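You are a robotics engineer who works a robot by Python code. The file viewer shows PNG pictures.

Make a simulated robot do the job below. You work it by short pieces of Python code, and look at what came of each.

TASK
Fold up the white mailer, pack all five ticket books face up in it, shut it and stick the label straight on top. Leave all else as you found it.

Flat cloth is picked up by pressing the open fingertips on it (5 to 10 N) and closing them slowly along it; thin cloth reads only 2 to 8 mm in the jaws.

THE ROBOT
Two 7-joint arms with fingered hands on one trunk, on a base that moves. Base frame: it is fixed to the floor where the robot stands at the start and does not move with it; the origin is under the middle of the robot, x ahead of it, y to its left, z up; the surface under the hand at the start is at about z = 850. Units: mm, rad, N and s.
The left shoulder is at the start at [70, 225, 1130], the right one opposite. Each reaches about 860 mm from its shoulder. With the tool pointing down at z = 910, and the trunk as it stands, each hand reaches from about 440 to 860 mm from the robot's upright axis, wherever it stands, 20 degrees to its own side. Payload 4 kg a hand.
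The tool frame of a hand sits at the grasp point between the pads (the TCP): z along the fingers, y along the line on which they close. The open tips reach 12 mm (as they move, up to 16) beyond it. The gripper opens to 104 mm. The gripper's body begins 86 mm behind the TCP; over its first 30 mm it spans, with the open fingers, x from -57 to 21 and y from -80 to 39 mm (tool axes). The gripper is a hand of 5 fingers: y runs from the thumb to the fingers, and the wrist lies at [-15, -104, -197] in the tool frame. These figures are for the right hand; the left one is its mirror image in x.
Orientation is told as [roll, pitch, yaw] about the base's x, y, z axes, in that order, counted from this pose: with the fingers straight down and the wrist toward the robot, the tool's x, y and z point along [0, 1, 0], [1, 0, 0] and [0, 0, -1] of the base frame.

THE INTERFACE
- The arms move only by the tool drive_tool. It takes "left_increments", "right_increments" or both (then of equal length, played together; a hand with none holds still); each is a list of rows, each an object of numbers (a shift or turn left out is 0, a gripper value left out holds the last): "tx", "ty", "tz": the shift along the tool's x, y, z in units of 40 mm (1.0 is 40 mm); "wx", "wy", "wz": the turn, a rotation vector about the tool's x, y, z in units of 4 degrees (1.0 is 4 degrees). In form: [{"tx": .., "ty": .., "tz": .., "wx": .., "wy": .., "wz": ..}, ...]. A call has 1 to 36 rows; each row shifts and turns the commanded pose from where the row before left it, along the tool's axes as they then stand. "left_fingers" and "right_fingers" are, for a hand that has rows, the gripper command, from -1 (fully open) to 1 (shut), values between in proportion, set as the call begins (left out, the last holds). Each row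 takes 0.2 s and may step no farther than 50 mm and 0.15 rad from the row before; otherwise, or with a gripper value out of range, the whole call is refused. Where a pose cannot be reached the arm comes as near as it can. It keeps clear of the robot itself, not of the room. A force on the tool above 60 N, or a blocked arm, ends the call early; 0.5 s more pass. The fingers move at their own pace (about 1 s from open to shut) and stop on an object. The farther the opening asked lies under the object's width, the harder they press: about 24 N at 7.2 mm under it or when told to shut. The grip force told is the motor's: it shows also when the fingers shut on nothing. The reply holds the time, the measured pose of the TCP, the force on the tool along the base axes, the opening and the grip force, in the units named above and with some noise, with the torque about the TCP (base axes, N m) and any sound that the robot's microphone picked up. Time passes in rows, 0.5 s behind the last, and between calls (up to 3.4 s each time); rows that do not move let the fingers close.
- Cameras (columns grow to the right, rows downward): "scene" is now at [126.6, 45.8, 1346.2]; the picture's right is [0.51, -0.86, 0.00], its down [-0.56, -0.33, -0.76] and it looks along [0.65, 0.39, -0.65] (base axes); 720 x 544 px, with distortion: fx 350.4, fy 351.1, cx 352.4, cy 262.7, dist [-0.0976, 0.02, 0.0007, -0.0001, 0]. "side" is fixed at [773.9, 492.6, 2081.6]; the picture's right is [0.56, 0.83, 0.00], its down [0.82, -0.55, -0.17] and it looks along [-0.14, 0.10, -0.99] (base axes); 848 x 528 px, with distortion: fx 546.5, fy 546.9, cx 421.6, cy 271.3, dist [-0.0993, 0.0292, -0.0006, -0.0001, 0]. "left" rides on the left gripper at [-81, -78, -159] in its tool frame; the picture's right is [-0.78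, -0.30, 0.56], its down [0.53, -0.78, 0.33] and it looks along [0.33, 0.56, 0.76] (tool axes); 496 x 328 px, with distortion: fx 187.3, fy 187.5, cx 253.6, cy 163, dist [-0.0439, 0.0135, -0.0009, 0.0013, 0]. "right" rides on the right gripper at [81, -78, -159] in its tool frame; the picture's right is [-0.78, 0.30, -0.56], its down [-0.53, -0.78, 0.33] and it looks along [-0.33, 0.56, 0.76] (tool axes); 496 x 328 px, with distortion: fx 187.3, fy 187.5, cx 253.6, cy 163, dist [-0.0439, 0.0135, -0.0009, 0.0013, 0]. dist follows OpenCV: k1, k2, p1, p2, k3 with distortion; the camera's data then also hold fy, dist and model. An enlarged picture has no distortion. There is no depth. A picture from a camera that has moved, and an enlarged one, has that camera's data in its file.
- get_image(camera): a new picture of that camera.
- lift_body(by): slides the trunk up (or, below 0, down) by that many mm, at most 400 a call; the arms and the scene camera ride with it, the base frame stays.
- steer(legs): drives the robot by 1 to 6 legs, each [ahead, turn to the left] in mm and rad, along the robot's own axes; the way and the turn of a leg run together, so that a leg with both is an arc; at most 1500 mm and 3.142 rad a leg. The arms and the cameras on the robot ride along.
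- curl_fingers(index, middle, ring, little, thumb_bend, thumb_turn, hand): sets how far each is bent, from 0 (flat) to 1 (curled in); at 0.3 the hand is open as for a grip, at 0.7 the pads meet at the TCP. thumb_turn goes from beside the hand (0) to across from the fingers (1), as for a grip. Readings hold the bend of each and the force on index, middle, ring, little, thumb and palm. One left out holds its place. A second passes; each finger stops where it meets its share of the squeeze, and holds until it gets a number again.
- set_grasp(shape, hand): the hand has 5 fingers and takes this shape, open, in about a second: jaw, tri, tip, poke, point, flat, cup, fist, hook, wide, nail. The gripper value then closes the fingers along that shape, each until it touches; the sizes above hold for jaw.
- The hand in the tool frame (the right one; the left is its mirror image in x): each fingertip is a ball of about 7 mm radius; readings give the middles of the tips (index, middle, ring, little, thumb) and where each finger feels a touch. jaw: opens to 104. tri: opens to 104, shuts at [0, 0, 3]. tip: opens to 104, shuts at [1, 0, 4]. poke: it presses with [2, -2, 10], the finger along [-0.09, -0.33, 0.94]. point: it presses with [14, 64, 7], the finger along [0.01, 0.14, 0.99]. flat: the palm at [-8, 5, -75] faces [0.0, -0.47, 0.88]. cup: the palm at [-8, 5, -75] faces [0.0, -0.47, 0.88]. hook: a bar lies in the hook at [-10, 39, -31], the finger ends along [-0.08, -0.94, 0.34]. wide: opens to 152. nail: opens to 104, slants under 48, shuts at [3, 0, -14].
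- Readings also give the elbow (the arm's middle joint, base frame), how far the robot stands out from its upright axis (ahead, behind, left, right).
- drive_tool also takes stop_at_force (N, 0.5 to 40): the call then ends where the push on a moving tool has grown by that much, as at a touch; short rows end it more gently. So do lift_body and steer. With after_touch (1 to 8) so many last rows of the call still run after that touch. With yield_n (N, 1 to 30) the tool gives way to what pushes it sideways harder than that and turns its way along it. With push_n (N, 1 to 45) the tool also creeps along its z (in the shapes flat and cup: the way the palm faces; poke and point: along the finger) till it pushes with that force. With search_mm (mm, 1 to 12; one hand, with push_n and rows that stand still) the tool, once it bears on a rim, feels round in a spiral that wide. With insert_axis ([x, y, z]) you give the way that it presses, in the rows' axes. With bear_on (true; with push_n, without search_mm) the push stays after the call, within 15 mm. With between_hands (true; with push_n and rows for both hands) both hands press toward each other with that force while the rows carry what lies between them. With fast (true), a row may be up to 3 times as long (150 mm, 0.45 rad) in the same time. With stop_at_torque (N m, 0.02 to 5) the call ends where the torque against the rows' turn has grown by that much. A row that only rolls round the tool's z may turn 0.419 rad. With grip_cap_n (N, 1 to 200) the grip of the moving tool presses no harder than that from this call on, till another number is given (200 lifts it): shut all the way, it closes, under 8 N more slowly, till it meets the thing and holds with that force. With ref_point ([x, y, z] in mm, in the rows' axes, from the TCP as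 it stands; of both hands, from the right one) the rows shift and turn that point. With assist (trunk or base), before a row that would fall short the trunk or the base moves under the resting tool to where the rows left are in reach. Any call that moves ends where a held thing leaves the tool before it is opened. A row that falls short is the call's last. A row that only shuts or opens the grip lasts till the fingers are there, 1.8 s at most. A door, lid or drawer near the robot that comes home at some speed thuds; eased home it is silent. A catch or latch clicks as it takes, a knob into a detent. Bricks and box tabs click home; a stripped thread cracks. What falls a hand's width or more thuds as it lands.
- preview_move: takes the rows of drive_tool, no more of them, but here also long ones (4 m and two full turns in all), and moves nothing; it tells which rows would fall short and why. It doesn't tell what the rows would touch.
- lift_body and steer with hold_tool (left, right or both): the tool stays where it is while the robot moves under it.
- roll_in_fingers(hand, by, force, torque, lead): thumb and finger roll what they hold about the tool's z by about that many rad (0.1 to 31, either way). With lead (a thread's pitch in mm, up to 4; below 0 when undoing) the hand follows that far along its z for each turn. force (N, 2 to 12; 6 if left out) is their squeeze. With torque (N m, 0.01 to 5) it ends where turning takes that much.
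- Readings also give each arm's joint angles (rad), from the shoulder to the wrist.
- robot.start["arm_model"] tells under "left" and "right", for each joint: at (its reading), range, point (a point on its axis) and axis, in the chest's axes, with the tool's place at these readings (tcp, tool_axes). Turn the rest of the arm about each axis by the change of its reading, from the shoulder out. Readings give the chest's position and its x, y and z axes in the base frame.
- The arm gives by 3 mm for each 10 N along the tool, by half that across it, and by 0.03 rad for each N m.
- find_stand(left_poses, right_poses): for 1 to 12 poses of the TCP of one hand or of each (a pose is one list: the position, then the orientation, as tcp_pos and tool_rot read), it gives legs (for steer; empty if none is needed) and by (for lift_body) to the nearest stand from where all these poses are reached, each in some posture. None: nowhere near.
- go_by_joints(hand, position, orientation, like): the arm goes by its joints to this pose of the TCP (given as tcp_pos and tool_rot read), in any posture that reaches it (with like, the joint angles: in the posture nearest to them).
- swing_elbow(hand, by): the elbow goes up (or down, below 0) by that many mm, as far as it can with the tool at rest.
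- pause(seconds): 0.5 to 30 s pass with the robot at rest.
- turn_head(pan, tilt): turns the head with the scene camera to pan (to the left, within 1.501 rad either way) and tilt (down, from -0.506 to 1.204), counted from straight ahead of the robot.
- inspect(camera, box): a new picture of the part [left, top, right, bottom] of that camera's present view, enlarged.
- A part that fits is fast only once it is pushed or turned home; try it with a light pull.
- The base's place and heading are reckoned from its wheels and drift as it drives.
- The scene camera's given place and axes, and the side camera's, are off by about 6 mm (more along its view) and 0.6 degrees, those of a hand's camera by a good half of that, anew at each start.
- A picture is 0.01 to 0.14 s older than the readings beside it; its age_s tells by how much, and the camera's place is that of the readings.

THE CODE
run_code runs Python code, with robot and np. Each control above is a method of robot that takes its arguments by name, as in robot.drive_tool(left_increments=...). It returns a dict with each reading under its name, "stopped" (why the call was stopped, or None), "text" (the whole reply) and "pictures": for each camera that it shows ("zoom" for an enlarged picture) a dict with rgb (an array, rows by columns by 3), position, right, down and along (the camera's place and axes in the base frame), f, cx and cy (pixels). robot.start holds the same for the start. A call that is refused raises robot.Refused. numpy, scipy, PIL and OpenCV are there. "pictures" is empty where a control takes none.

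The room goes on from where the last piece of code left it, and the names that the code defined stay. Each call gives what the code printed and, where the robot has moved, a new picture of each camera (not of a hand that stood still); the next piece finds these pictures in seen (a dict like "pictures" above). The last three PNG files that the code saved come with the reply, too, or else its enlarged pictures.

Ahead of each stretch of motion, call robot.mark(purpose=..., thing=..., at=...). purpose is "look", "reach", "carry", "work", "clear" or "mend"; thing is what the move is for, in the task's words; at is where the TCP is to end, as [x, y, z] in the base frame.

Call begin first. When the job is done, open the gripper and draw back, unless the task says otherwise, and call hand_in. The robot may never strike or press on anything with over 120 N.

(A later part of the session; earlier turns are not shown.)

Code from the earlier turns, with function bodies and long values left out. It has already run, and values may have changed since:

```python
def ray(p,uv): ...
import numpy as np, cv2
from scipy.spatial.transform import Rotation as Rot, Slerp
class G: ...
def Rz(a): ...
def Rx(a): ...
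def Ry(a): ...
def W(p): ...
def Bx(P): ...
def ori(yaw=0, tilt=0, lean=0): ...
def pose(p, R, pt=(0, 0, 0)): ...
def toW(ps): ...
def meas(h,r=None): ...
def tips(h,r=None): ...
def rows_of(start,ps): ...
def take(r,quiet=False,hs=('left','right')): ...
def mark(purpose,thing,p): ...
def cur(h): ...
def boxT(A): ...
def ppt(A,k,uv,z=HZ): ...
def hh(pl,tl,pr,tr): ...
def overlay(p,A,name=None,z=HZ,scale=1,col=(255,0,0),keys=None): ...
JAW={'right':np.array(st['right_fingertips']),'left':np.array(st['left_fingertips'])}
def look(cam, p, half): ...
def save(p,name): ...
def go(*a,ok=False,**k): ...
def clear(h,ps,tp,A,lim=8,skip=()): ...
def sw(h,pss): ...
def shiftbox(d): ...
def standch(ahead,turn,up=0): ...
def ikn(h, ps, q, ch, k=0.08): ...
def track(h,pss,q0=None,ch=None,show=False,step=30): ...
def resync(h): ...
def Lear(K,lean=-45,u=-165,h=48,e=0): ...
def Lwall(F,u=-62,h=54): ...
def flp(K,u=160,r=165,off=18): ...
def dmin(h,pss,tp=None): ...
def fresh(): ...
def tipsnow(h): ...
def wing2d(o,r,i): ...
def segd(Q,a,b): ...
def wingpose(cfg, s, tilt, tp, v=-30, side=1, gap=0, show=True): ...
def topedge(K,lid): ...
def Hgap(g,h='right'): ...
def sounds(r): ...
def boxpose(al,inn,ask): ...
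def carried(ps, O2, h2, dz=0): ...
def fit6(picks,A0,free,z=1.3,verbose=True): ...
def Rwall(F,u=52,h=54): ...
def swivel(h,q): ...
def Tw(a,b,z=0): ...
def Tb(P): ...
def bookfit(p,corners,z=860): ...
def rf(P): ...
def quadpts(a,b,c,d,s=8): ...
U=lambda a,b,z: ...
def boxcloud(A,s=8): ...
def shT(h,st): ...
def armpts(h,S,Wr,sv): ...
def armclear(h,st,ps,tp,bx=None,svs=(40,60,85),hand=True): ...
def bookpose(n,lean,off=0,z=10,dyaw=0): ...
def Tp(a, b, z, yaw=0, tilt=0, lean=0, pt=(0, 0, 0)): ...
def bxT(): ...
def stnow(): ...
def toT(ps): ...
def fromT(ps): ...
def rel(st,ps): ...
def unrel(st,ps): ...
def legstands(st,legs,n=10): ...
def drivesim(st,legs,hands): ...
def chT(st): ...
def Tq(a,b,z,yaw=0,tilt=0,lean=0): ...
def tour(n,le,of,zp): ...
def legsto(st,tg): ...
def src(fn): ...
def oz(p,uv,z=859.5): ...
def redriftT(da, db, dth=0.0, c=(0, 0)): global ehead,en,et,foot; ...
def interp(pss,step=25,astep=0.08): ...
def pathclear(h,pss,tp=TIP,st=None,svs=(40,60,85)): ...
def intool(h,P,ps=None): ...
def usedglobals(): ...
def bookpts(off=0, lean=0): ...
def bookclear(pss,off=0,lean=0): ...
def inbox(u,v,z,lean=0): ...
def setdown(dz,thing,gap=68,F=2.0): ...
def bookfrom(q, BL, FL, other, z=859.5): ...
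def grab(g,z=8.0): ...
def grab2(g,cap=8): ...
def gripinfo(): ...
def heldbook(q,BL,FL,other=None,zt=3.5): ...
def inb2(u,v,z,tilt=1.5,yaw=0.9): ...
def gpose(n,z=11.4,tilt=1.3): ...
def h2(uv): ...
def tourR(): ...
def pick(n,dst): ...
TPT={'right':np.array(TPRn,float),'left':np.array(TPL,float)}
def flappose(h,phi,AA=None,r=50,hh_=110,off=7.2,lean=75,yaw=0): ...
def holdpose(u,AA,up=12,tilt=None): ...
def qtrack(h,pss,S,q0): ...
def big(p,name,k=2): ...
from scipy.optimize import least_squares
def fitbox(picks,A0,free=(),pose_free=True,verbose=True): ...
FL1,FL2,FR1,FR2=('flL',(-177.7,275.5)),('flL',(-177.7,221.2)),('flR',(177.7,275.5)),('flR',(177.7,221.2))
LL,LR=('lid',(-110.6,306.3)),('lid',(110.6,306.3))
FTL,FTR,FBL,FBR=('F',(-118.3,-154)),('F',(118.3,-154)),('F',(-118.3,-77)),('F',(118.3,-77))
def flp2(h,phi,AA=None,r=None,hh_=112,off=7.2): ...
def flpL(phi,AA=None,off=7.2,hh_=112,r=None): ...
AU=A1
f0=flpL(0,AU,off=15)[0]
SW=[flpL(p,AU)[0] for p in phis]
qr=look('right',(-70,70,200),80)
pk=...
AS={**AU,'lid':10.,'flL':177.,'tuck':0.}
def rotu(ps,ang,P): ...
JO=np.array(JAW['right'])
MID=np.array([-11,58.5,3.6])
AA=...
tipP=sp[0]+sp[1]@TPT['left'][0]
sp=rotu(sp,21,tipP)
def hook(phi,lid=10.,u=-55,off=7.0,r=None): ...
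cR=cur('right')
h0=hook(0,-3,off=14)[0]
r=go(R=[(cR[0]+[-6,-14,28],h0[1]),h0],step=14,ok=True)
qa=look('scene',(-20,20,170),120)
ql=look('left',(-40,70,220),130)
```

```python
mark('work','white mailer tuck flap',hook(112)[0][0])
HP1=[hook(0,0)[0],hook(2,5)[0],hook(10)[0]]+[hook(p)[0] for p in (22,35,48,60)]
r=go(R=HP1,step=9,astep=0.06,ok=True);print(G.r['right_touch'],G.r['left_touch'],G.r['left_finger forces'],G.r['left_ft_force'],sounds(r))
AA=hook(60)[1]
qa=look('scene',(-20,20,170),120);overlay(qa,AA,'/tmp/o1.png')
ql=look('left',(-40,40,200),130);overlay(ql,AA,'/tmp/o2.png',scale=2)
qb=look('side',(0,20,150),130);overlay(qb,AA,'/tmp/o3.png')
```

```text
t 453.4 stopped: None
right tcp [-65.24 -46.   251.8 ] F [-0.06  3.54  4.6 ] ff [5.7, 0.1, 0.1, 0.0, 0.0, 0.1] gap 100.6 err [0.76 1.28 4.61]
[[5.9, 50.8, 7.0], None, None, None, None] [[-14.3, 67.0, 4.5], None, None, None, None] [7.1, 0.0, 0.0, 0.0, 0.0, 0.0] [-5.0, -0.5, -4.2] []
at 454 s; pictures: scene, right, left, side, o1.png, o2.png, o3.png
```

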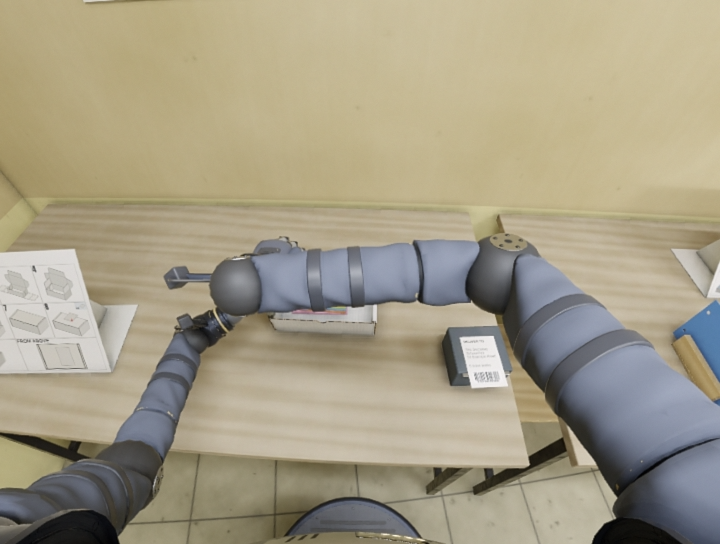

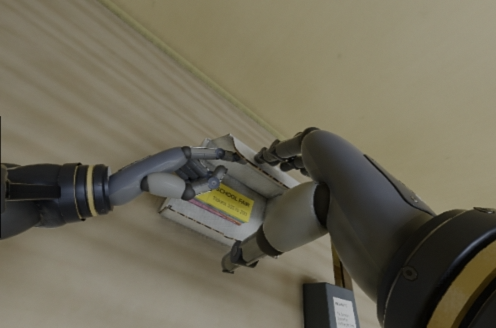

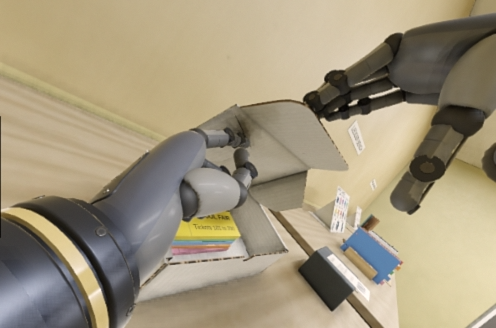

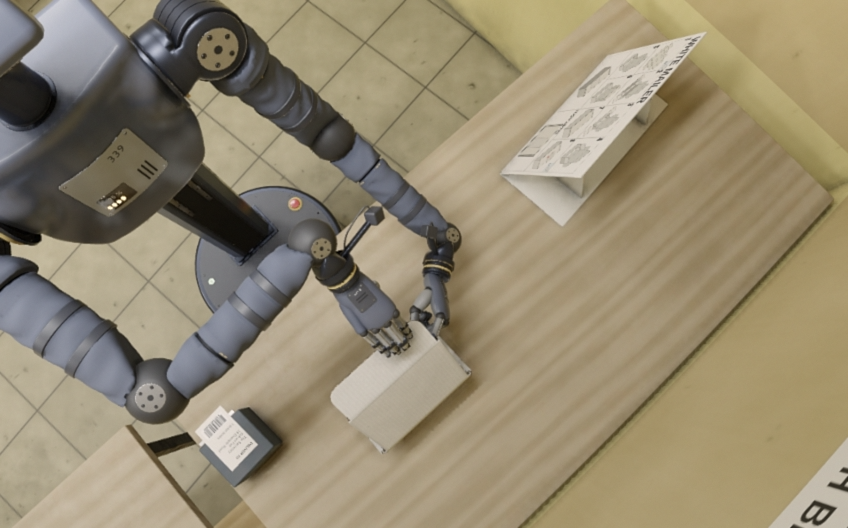

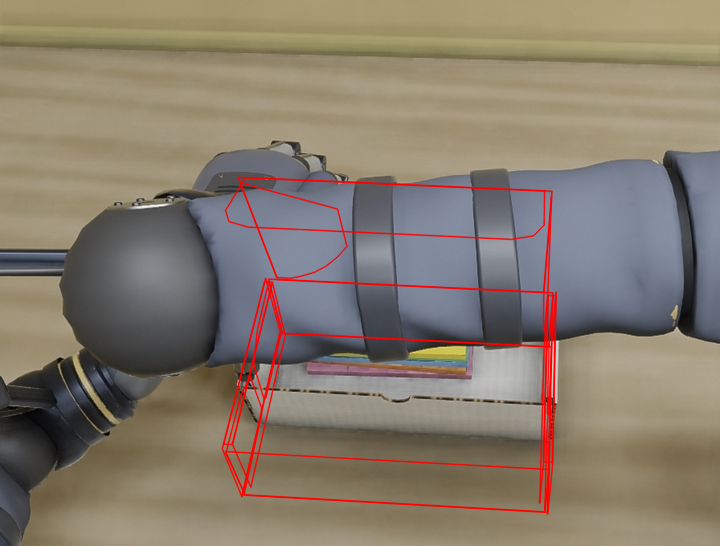

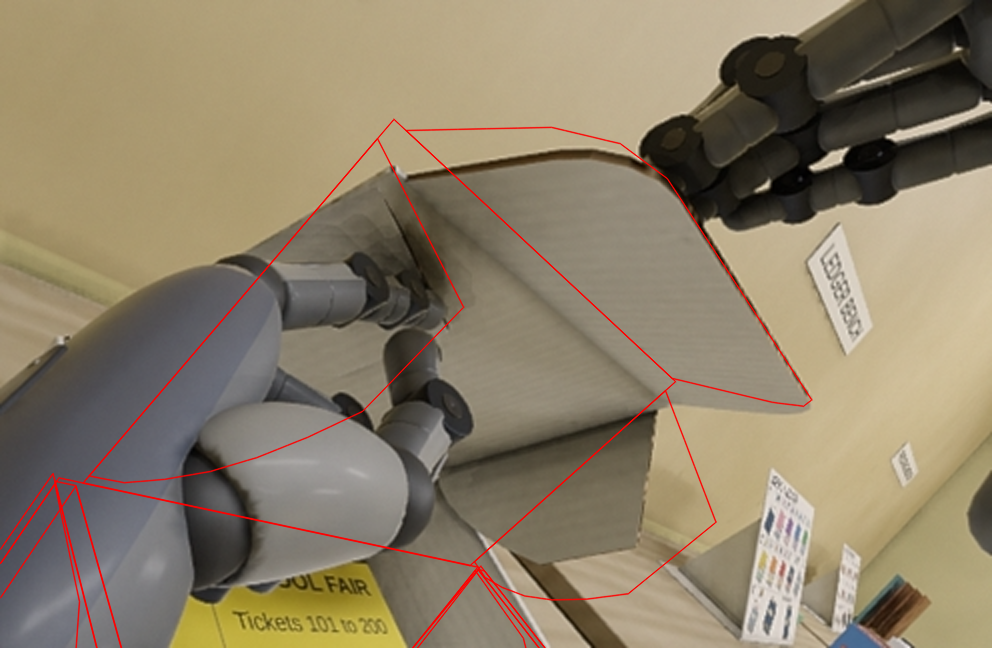

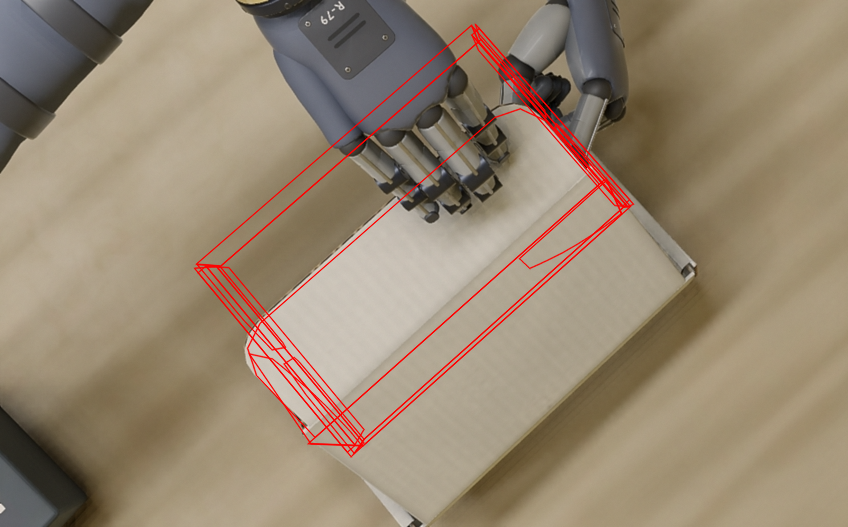

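```python
KTL,KTR=('K',(-118.3,154.5)),('K',(118.3,154.5))
pk=[(qa,*FTL,(243,392)),(qa,*FTR,(553,405)),(qa,*FBL,(260,420)),(qa,*FBR,(551,438)),(qb,*KTL,(694,274)),(qb,*LR,(305,430)),(ql,*LL,h2((394,168))),(ql,*LR,h2((668,405))),(ql,*FR1,h2((641,547))),(ql,*FR2,h2((541,563))),(ql,'tuck',(92,375),h2((808,406))),(qb,'tuck',(99,371),(246,346))]
d,A1=fitbox(pk,{**AS,'lid':35,'tuck':25},('lid','tuck','flR'))
shiftbox(d);print(bxT());AN=A1
for h in ('left','right'):
    P0_,R_=meas(h,G.r);print(h,Bx(P0_+R_@np.array(G.r[h+'_touch'][0])).round(1),tips(h).round(0).tolist(),(np.array(G.r[h+'_ft_force'])@G.B).round(1))
ql=look('left',(-20,0,130),150);overlay(ql,AN,'/tmp/o2.png',scale=2)
qb=look('side',(0,0,120),130);overlay(qb,AN,'/tmp/o3.png')
qr=look('right',(-30,0,130),130);overlay(qr,AN,'/tmp/o1.png',scale=2)
```

```text
d [ 2.45 52.72 -0.62] {'lid': np.float64(32.2), 'tuck': np.float64(26.4), 'flR': np.float64(96.6)} res [ 3.5  1.4 10.9 11.5  7.9  4.  11.2  8.5  8.1 12.7  7.3  4.1]
(np.float64(6.271486546250991), np.float64(342.71005444733777), np.float64(-1.9138805442109614))
left [-60.5  -2.9 192.2] [[-65.0, -9.0, 189.0], [-122.0, -65.0, 146.0], [-128.0, -63.0, 132.0], [-133.0, -59.0, 120.0], [-91.0, -39.0, 185.0]] [-0.1 -5.  -4.2]
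right [-72.6 -48.2 254.3] [[-73.0, -47.0, 258.0], [-55.0, -41.0, 259.0], [-39.0, -40.0, 263.0], [-23.0, -47.0, 281.0], [-67.0, -158.0, 239.0]] [-0.1  3.5  4.6]
at 454 s; pictures: o2.png, o3.png, o1.png
```

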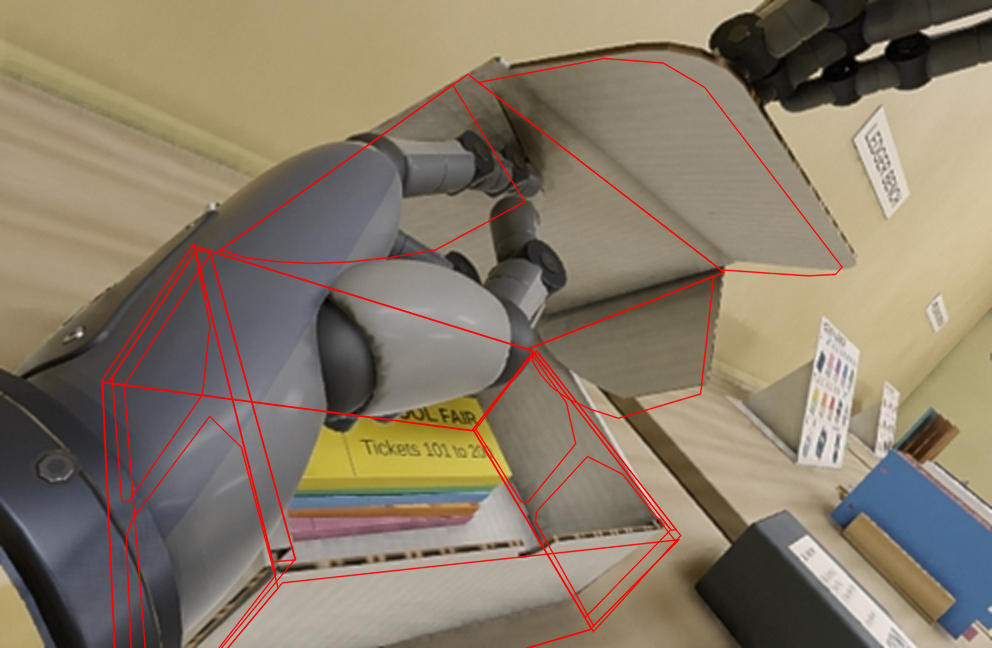

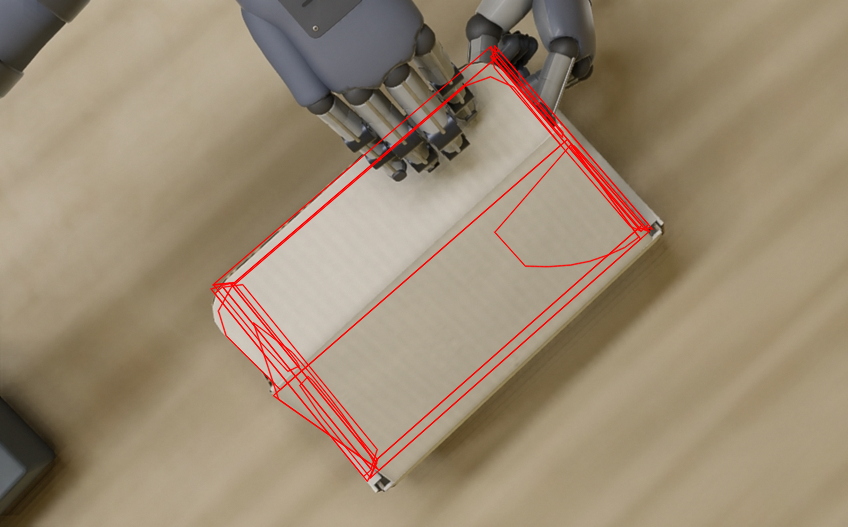

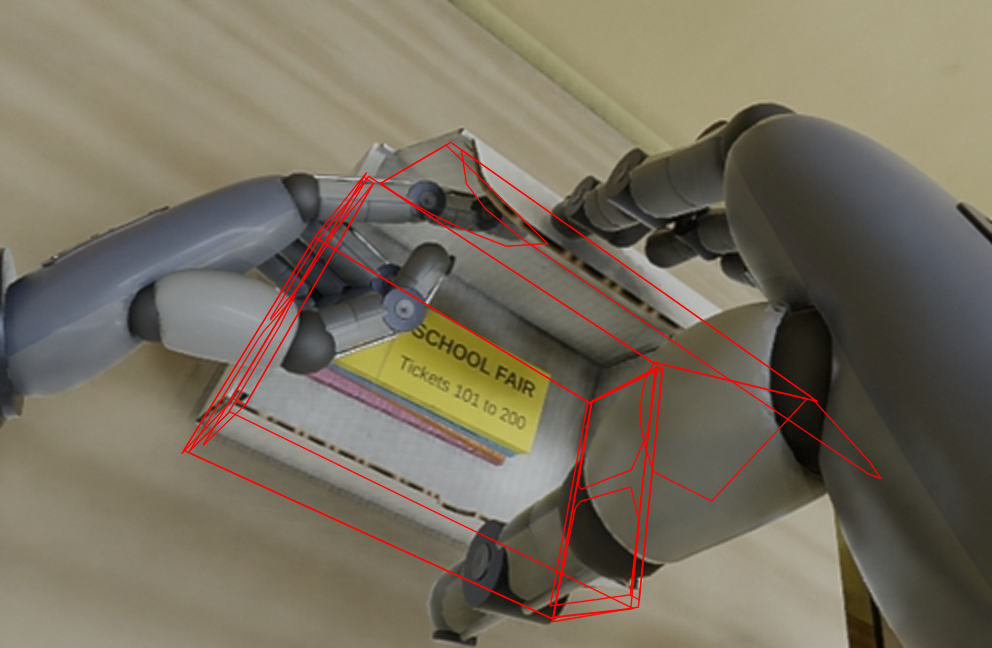

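```python
def fitbox6(picks,A0,free=(),verbose=True):
    def xf(x,P): 
        P=Ry(x[4])@(Rx(-x[3])@(P-[0,78,0]))+[0,78,x[5]];return Rz(x[2])@P+[x[0],x[1],0]
    def res(x):
        AA={**A0,**dict(zip(free,x[6:]))};out=[]
        for p,k,uv,px in picks:
            P=W(xf(x,np.ravel(ppt(AA,k,uv,1.0))));dd=np.ravel(ray(p,np.array(px,float)));dd=dd/np.linalg.norm(dd);e=P-p['position'];out+=list(e-dd*(e@dd))
        return np.r_[out,0.05*x[4:6],0]
    s=least_squares(res,np.r_[np.zeros(6),[A0.get(k,0) for k in free]],loss='soft_l1',f_scale=2)
    print('d',s.x[:6].round(2),dict(zip(free,s.x[6:].round(1))),'res',np.linalg.norm(s.fun[:-3].reshape(-1,3),axis=1).round(1))
    return s.x[:6],{**A0,**dict(zip(free,s.x[6:]))},(lambda P:xf(s.x,P))
pk2=pk+[(qr,*LL,h2((463,130))),(qr,*KTL,h2((378,145))),(qr,*FTL,h2((226,404))),(qb,*KTR,(380,490)),(qb,*KTL,(662,229))]
d6,A6,xf=fitbox6(pk2,AN,('lid','tuck','flR'))
for k,uv in (('F',(0,-77)),('F',(0,-154)),('K',(0,154.5)),('lid',(0,306.3)),('tuck',(0,377))): print(k,xf(np.ravel(ppt(A6,k,uv))).round(1))
print(G.r['left_finger forces'])
```

```text
d [-4.03 17.79  0.96 -9.41  0.58 17.19] {'lid': np.float64(26.8), 'tuck': np.float64(24.8), 'flR': np.float64(90.6)} res [3.7 3.2 2.7 6.6 1.7 2.7 3.7 1.  1.1 2.8 1.1 1.3 2.  4.3 0.4 2.6 2. ]
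F [ -3.  -57.3  -7.2]
F [ -2.  -72.7  68.2]
K [-4.3 83.3 94.7]
lid [ -1.6  -4.1 218.7]
tuck [ -0.2 -65.4 254. ]
[7.1, 0.0, 0.0, 0.0, 0.0, 0.0]
at 454 s; pictures: none, as the robot has not moved
```

```python
resync('left');resync('right');cL=cur('left');cR=cur('right')
tipL=cL[0]+cL[1]@TPT['left'][0]
def mvL(d,roll): 
    p=rotu(cL,roll,tipL);return (p[0]+d,p[1])
Lp=[mvL([0,0,0],0),mvL([0,3,0],-1),mvL([0,20,-3],-5),mvL([0,40,-6],-10)]
Rp=[(cR[0]+d,cR[1]) for d in ([0,5,9],[0,16,14],[0,36,15],[0,58,14])]
print(sw('left',Lp),sw('right',Rp),track('left',Lp)[0],track('right',Rp)[0])
def pair(Lp,Rp,n=3):
    # equal-length lists, each leg cut into n rows, played together
    def cut(c,ps):
        out=[]
        for a,b in zip([c]+ps[:-1],ps):
            rv=Rot.from_matrix(b[1]@a[1].T).as_rotvec();out+=[(a[0]+(b[0]-a[0])*t,Rot.from_rotvec(rv*t).as_matrix()@a[1]) for t in np.linspace(0,1,n+1)[1:]]
        return out
    return cut(cur('left'),Lp),cut(cur('right'),Rp)
def both(Lp,Rp,n=3,**kw):
    a,b=pair(Lp,Rp,n);a=[toW(p) for p in a];b=[toW(p) for p in b]
    r=robot.drive_tool(left_increments=rows_of(G.cmd['left'],a),right_increments=rows_of(G.cmd['right'],b),**kw)
    G.cmd['left'],G.cmd['right']=a[-1],b[-1];take(r)
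    if r['stopped']: resync('left');resync('right')
    return r
a,b=pair(Lp,Rp);rows=rows_of(G.cmd['left'],[toW(p) for p in a]);print(len(rows),rows[0],rows[5],rows[-1]);print(toW(cL)[0],G.cmd['left'][0])
```

```text
left aim - reading [1.  2.5 4.1]
right aim - reading [-1.7 -1.8 -5.1]
[594, 593, 596, 599] [489, 494, 506, 521] [(0, 2, 0.61), (0, 2, 0.61), (0, 2, 0.62), (0, 2, 0.63)] [(0, 2, 0.29), (0, 2, 0.29), (0, 2, 0.3), (0, 2, 0.29)]
12 {'tx': 0.0, 'ty': 0.0, 'tz': 0.0, 'wx': -8.696829207126801e-17, 'wy': 0.0, 'wz': 0.0} {'tx': -0.0008444854567105758, 'ty': 0.02161370159372684, 'tz': 0.00014507202112455712, 'wx': 0.0033158982276857538, 'wy': 0.000688432550170061, 'wz': -0.08326449017445495} {'tx': 0.012684378326661031, 'ty': 0.14775864317412252, 'tz': 0.0017268101545026373, 'wx': 0.016579491138428083, 'wy': 0.003442162750850786, 'wz': -0.41632245087227643}
[ 707.62  483.65 1010.08] [ 707.62  483.65 1010.08]
at 454 s; pictures: scene, side
```

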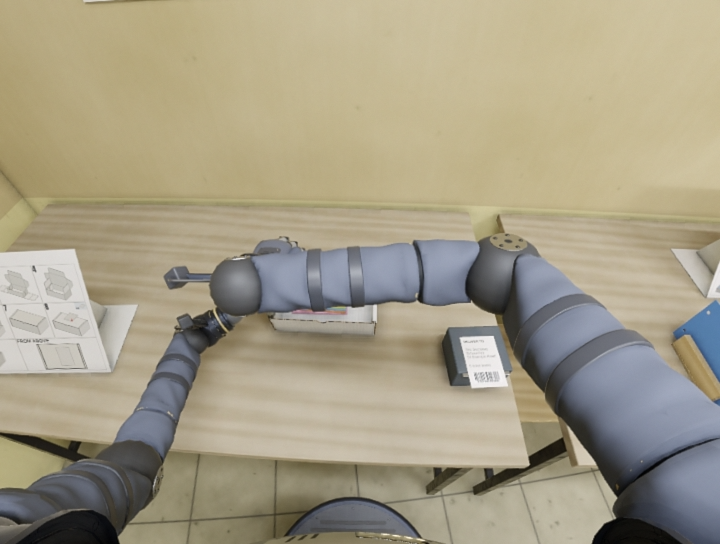

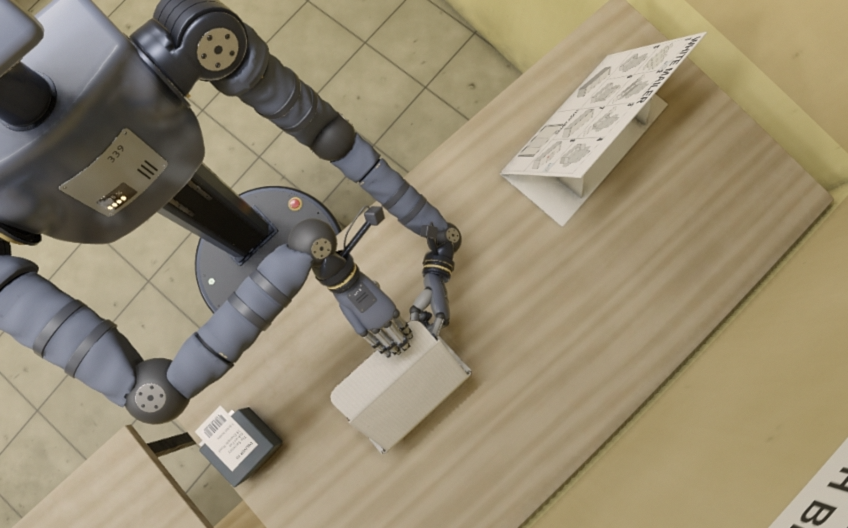

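```python
mark('mend','white mailer',Rp[-1][0])
r=both(Lp,Rp,3);print(G.r['left_touch'],G.r['right_touch'],sounds(r))
ql=look('left',(-20,20,130),150);big(ql,'/tmp/o2.png')
qb=look('side',(0,20,120),130);save(qb,'/tmp/o3.png')
qr=look('right',(-30,20,130),130);big(qr,'/tmp/o1.png')
```

```text
t 456.9 stopped: None
left tcp [-63.72 -24.89 164.8 ] F [ 0.69 -0.99  0.5 ] ff [1.5, 0.0, 0.0, 0.0, 0.0, 0.0] gap 96.0 err [ 0.23 -1.24  0.77]
right tcp [-68.99 -42.6  262.1 ] F [-0.47  0.26  1.  ] ff [1.7, 0.0, 0.0, 0.0, 0.0, 0.1] gap 100.5 err [-0.67  0.63  1.42]
[[-14.2, 65.1, 2.4], None, None, None, None] [[5.3, 44.5, 6.4], None, None, None, None] []
at 457 s; pictures: scene, right, left, side, o2.png, o3.png, o1.png
```

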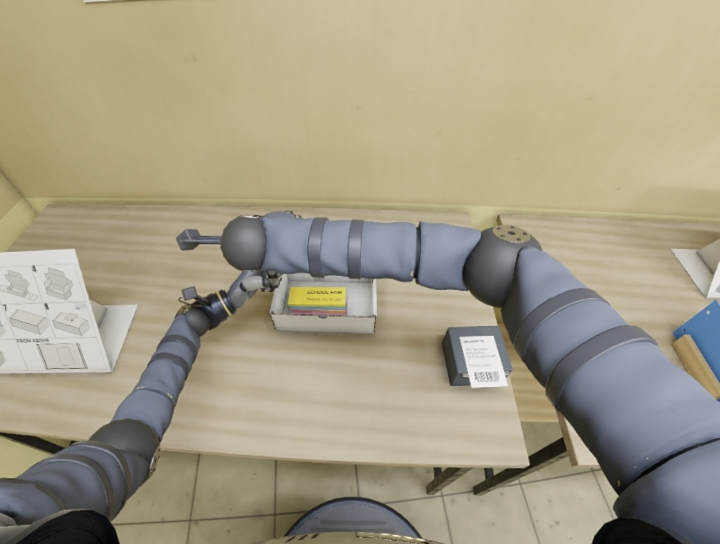

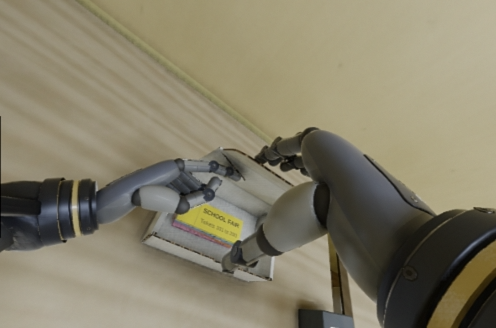

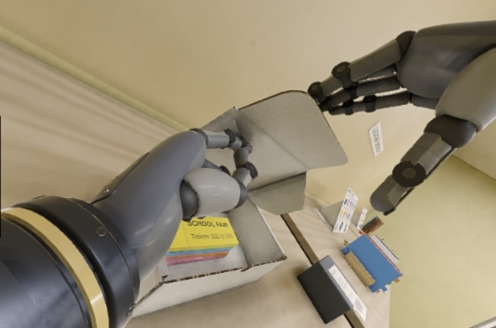

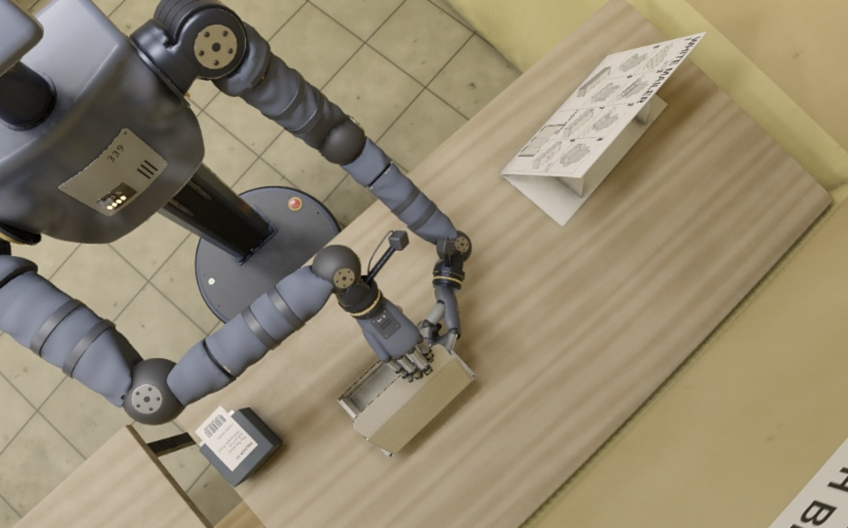

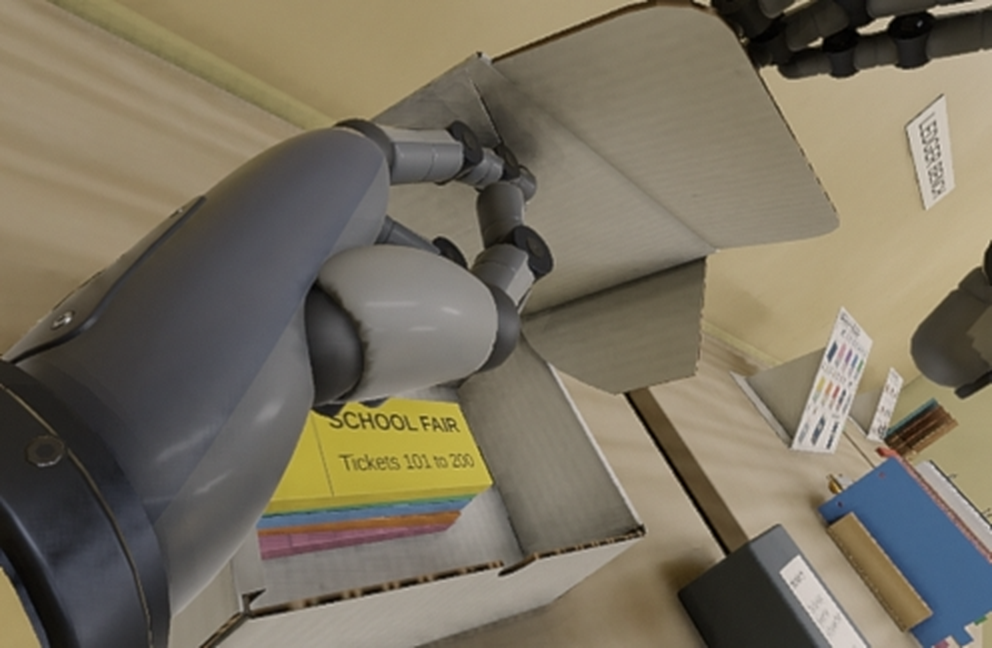

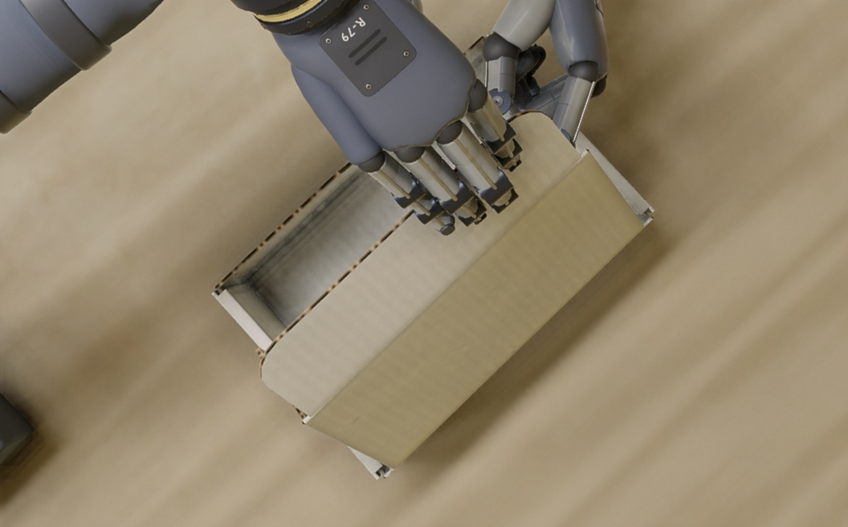

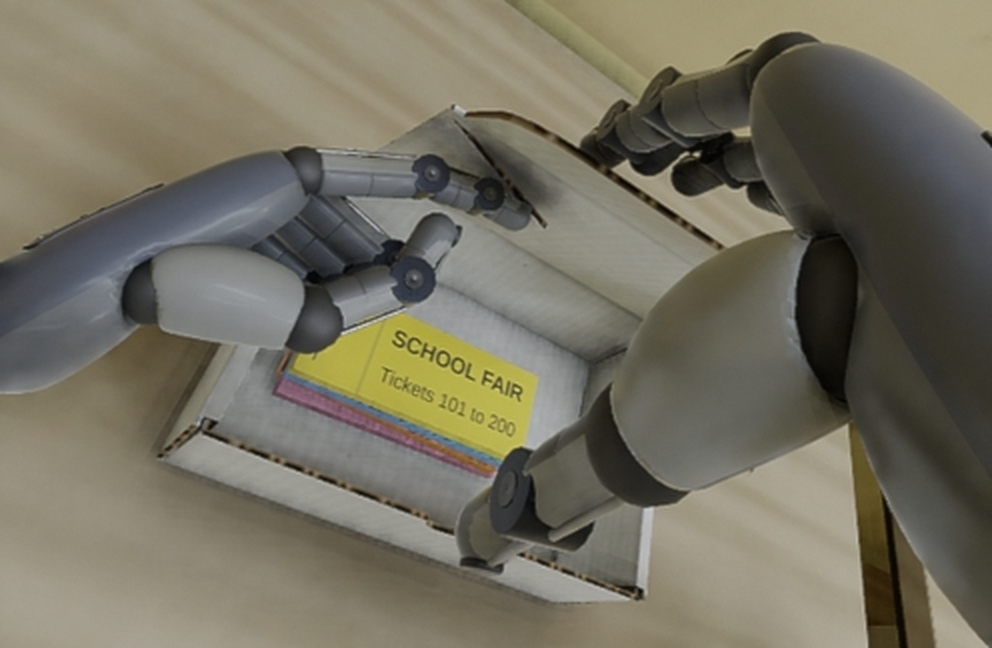

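```python
pk=[(qb,*FTR,(217,290)),(qb,*KTL,(651,215)),(qb,*KTR,(383,474)),(qb,*LL,(587,151)),(qb,*LR,(305,422)),(qb,'tuck',(99,371),(262,365)),
(ql,*LL,h2((480,54))),(ql,*LR,h2((717,250))),(ql,*FR1,h2((696,376))),(ql,*FR2,h2((615,392))),(ql,*FTR,h2((641,531))),(ql,*FTL,h2((243,612))),(ql,'tuck',(99,371),h2((836,226))),
(qr,*LL,h2((454,107))),(qr,*FTL,h2((203,424))),(qr,*FBL,h2((161,457))),(qr,*FTR,h2((639,595))),(qr,*FL1,h2((544,224)))]
d6,A6,xf=fitbox6(pk,{**AN,'lid':24,'tuck':16,'flL':172},('lid','tuck','flR','flL'))
d,A1=fitbox(pk,{**AN,'lid':24,'tuck':16,'flL':172},('lid','tuck','flR','flL','F'))
shiftbox(d);AN=A1;print(bxT())
def inpanel(AA,k,P): 
    return (np.linalg.inv(boxT(AA)[k])@np.r_[P,1])[:3].round(1)
for h in ('left','right'):
    P0_,R_=meas(h,G.r);tc=Bx(P0_+R_@np.array(G.r[h+'_touch'][0]));print(h,tc.round(1),inpanel(AN,'lid' if h=='left' else 'tuck',tc),G.r[h+'_fingertips'])
print([inpanel(AN,'tuck',p) for p in tips('right')[:3]],inpanel(AN,'lid',tips('left')[0]))
```

```text
d [-5.71 20.95  2.28  0.78  0.46 -2.03] {'lid': np.float64(26.6), 'tuck': np.float64(11.5), 'flR': np.float64(86.6), 'flL': np.float64(171.9)} res [1.4 1.7 1.1 0.3 1.5 1.5 2.1 0.6 1.3 0.9 0.9 1.  1.2 2.7 2.1 0.9 1.9 0.2]
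d [-4.86 21.66  2.26] {'lid': np.float64(26.1), 'tuck': np.float64(11.3), 'flR': np.float64(90.1), 'flL': np.float64(171.6), 'F': np.float64(88.5)} res [1.3 1.5 1.1 1.2 2.  1.3 2.8 3.2 2.9 0.5 2.  1.  1.6 3.  1.8 1.6 1.  0.2]
(np.float64(10.404383333916408), np.float64(364.52177949929484), np.float64(0.34226076443535547))
left [-56.1  17.  190.8] [-56.1 282.3   8.9] [[-14.5, 57.2, 1.1], [10.5, -6.6, -56.6], [24.7, -9.6, -62.2], [37.4, -9.7, -66.9], [-18.5, 31.0, -26.8]]
right [-70.3 -16.6 263.6] [-70.3 362.8  -2.7] [[4.7, 50.4, 5.1], [-11.9, 59.0, 4.1], [-28.0, 60.7, 0.3], [-43.2, 57.2, -18.6], [0.0, -59.8, 1.7]]
[array([-69.5, 361.4,  -8.5]), array([-52.7, 358.9, -16.2]), array([-36.6, 361.9, -19. ])] [-57.6 284.5  16.5]
at 457 s; pictures: none, as the robot has not moved
```

```python
resync('left');resync('right')
TL=np.array(G.r['left_fingertips']);TR=np.array(G.r['right_fingertips'])
def supp(lid,e=11,d=7.0,u=-60,yaw=10,lean=92,roll=20):
    AA={**AN,'lid':lid};P=ppt(AA,'lid',(u,306.3-e),1+d)
    return pose(P,Rx(roll)@ori(yaw,0,-lean),TL[0])
def hook2(phi,lid=35.,r=59,off=7.5,u=-66):
    AA={**AN,'lid':lid,'tuck':phi};P=ppt(AA,'tuck',(u,306.3+r),1-1.35-off)
    return pose(P,ori(0,np.interp(phi+lid,[37,101,140],[10,38,55]),0),TR[0]),AA
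sp=supp(35);print(cur('left')[0],sp[0],sw('left',[sp]),track('left',[sp])[0],cur('right')[0],hook2(11.3,26.1,55)[0][0],cur('right')[1].round(2))
for phi in (12,25,40,55,66,75,90):
    ps_,AA=hook2(phi);AA={**AA,'flL':165};print(phi,ps_[0].round(),clear('right',ps_,TR,AA,6),'| left',clear('left',sp,TL,AA,9),hh(sp,TL,ps_,TR))
print(track('right',[hook2(p)[0] for p in (12,40,66)])[0],armclear('left',stnow(),toT(sp),TL,bxT(),(20,60,90),hand=False))
```

```text
left aim - reading [-0.4  0.6 -0.8]
right aim - reading [ 0.4 -0.3 -1.9]
[-61.   -43.63 164.01] [-50.65 -54.25 158.35] [601] [(0, 2, 0.51)] [-66.2  -62.   260.17] [-61.3  -62.06 261.59] [[-1.    0.03  0.01]
 [ 0.04  0.98  0.18]
 [-0.    0.18 -0.98]]
12 [-61. -93. 244.] {('indexT', 'tuck'): 0.8, ('index3', 'tuck'): 1.8, ('index2', 'tuck'): 3.3} | left {('indexT', 'lid'): -1.0, ('index2', 'flL'): -0.6, ('index3', 'lid'): 0.1, ('index3', 'flL'): 1.3, ('index2', 'lid'): 1.9, ('index1', 'flL'): 3.9, ('indexT', 'tuck'): 5.0} (56.0, 'th2', 'indexT')
25 [ -61. -102.  230.] {('indexT', 'tuck'): 0.8, ('index3', 'tuck'): 2.2, ('index2', 'tuck'): 4.8} | left {('indexT', 'lid'): -1.0, ('index2', 'flL'): -0.6, ('index3', 'lid'): 0.1, ('index3', 'flL'): 1.3, ('index2', 'lid'): 1.9, ('index1', 'flL'): 3.9, ('indexT', 'tuck'): 5.0} (48.8, 'th2', 'indexT')
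40 [ -61. -108.  211.] {('indexT', 'tuck'): 0.8, ('index3', 'tuck'): 2.7} | left {('indexT', 'lid'): -1.0, ('index2', 'flL'): -0.6, ('index3', 'lid'): 0.1, ('index3', 'flL'): 1.3, ('index2', 'lid'): 1.9, ('index1', 'flL'): 3.9, ('indexT', 'tuck'): 5.0} (40.0, 'th2', 'indexT')
55 [ -61. -110.  191.] {('indexT', 'tuck'): 0.8, ('index3', 'tuck'): 3.2} | left {('indexT', 'lid'): -1.0, ('index2', 'flL'): -0.6, ('index3', 'lid'): 0.1, ('index3', 'flL'): 1.3, ('index2', 'lid'): 1.9, ('index1', 'flL'): 3.9, ('indexT', 'tuck'): 5.0} (31.0, 'th2', 'indexT')
66 [ -61. -109.  176.] {('indexT', 'tuck'): 0.8, ('index3', 'tuck'): 3.5, ('middleT', 'tuck'): 5.8} | left {('indexT', 'lid'): -1.0, ('index2', 'flL'): -0.6, ('index3', 'lid'): 0.1, ('index3', 'flL'): 1.3, ('index2', 'lid'): 1.9, ('index1', 'flL'): 3.9, ('indexT', 'tuck'): 4.9} (23.5, 'th2', 'indexT')
75 [ -61. -106.  164.] {('indexT', 'tuck'): 0.8, ('index3', 'tuck'): 3.7, ('middleT', 'tuck'): 5.1} | left {('indexT', 'lid'): -1.0, ('index2', 'flL'): -0.6, ('index3', 'lid'): 0.1, ('index3', 'flL'): 1.3, ('thumbT', 'tuck'): 1.4, ('th2', 'tuck'): 1.4, ('index2', 'lid'): 1.9} (17.2, 'th2', 'indexT')
90 [-61. -98. 144.] {('indexT', 'tuck'): 0.8, ('middleT', 'tuck'): 4.0, ('index3', 'tuck'): 4.1} | left {('thumbT', 'tuck'): -7.9, ('th2', 'tuck'): -7.9, ('th1', 'tuck'): -7.0, ('indexT', 'lid'): -1.0, ('index2', 'flL'): -0.6, ('index3', 'lid'): 0.1, ('index1', 'tuck'): 0.5} (8.3, 'th2', 'indexT')
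[(0, 2, 0.33), (0, 2, 0.33), (0, 2, 0.32)] {'L': 601, 'card': 217, 'disp': 458, 'table': 45, 'box': 98}
at 457 s; pictures: scene, side
```

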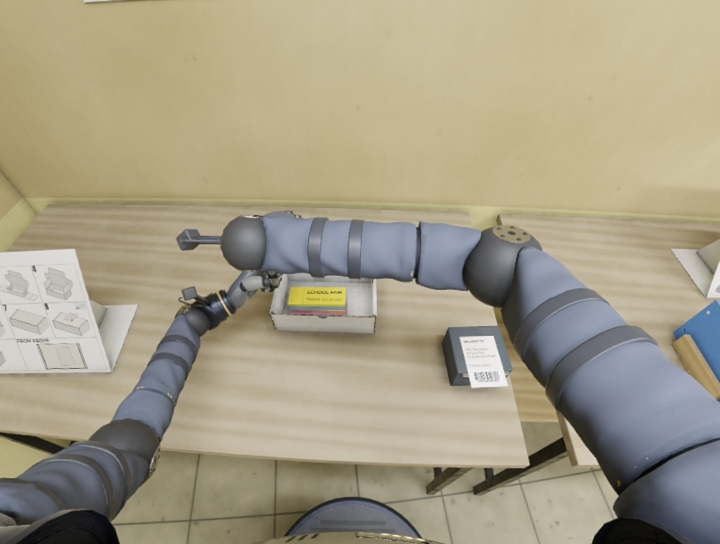

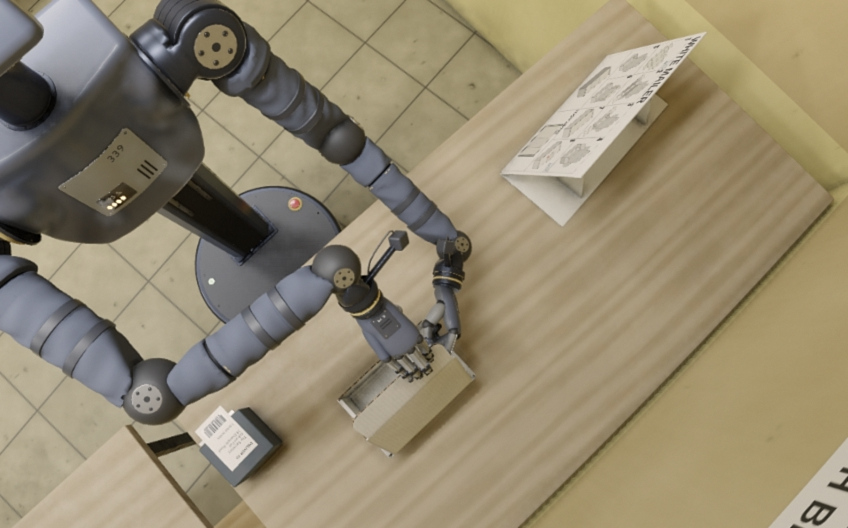

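```python
import inspect as _i
print(AN)
print(TL,TR,TPT)
print(cur('left'),cur('right'))
```

```text
{'F': np.float64(88.53981712178964), 'K': 89.0, 'lid': np.float64(26.087344253117635), 'FeR': 90, 'KeR': 90, 'oR': 90, 'iR': 180, 'FeL': 90, 'KeL': 90, 'oL': 90, 'iL': 180, 'flR': np.float64(90.10138069604311), 'flL': np.float64(171.60690184206405), 'tuck': np.float64(11.326520969921441)}
[[-14.5  57.2   1.1]
 [ 10.5  -6.6 -56.6]
 [ 24.7  -9.6 -62.2]
 [ 37.4  -9.7 -66.9]
 [-18.5  31.  -26.8]] [[  4.7  50.4   5.1]
 [-11.9  59.    4.1]
 [-28.   60.7   0.3]
 [-43.2  57.2 -18.6]
 [  0.  -59.8   1.7]] {'right': array([[ 14.3,  63.4,  -0.6],
       [-10.5,  -6.6, -57.7],
       [-24.8, -10.2, -63. ],
       [-36.5,  -9.8, -67.3],
       [ 17.7,  31.5, -27.6]]), 'left': array([[-13.4,  62.7,  -0.4],
       [  9.5,  -7.4, -56.7],
       [ 25.2, -10.6, -62.9],
       [ 36. ,  -8.7, -67.2],
       [-18.4,  30.9, -26.7]])}
(array([-61.  , -43.63, 164.01]), array([[-0.02,  0.03,  1.  ],
       [ 0.19,  0.98, -0.02],
       [-0.98,  0.19, -0.03]])) (array([-66.2 , -62.  , 260.17]), array([[-1.  ,  0.03,  0.01],
       [ 0.04,  0.98,  0.18],
       [-0.  ,  0.18, -0.98]]))
at 457 s; pictures: none, as the robot has not moved
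```

```python
for c in ['scene','side','left','right']:
    seen[c]=robot.get_image(camera=c)['pictures'][c]
from PIL import Image
ims=[Image.fromarray(seen[c]['rgb']) for c in ['left','right']]
im=Image.new('RGB',(992,328)); im.paste(ims[0],(0,0)); im.paste(ims[1],(496,0)); im=im.resize((1488,492)); im.save('hands.png')
Image.fromarray(seen['scene']['rgb']).resize((1440,1088)).save('scene.png')
Image.fromarray(seen['side']['rgb']).resize((1272,792)).save('side.png')
sp=supp(35); print(sp)
for ph in [12,25,40,55,66]:
    print(ph,hook2(ph))
import dis
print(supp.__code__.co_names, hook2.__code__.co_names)
```

```text
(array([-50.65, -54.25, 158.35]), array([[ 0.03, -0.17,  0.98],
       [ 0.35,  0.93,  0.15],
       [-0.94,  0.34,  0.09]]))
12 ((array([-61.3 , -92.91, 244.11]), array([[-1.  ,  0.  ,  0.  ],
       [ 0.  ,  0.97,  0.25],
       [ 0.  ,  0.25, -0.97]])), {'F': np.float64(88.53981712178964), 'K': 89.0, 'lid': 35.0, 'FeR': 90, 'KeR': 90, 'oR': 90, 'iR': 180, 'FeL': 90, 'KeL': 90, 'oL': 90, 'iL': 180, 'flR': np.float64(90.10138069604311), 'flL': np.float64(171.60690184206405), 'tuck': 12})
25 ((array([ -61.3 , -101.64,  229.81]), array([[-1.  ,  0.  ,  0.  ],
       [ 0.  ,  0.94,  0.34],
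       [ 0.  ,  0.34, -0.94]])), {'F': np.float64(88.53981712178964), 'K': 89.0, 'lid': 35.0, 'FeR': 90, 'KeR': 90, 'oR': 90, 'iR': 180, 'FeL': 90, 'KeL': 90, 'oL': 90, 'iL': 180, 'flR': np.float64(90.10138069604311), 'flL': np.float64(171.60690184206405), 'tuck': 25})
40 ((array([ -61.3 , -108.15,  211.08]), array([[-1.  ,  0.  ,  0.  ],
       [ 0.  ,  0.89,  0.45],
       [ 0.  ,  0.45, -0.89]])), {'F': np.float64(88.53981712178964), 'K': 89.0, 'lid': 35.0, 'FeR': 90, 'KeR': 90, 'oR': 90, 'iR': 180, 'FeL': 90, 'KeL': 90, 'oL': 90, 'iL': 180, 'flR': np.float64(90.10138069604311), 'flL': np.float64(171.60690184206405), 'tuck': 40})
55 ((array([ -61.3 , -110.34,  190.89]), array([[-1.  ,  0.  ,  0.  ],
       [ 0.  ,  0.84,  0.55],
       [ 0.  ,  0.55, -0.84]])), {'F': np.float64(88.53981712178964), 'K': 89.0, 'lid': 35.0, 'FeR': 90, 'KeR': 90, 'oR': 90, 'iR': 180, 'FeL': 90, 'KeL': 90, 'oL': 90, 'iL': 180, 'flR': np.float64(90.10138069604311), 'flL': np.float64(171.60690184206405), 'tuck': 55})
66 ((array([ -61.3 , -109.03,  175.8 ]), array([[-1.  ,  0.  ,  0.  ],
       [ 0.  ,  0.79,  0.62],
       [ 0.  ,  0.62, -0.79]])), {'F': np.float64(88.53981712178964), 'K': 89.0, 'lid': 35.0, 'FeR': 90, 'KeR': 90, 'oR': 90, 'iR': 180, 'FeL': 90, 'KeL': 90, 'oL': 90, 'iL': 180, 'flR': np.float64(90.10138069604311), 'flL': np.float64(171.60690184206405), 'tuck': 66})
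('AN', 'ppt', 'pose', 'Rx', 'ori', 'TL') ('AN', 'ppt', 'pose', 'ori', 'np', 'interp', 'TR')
at 457 s; pictures: hands.png, scene.png, side.png
```

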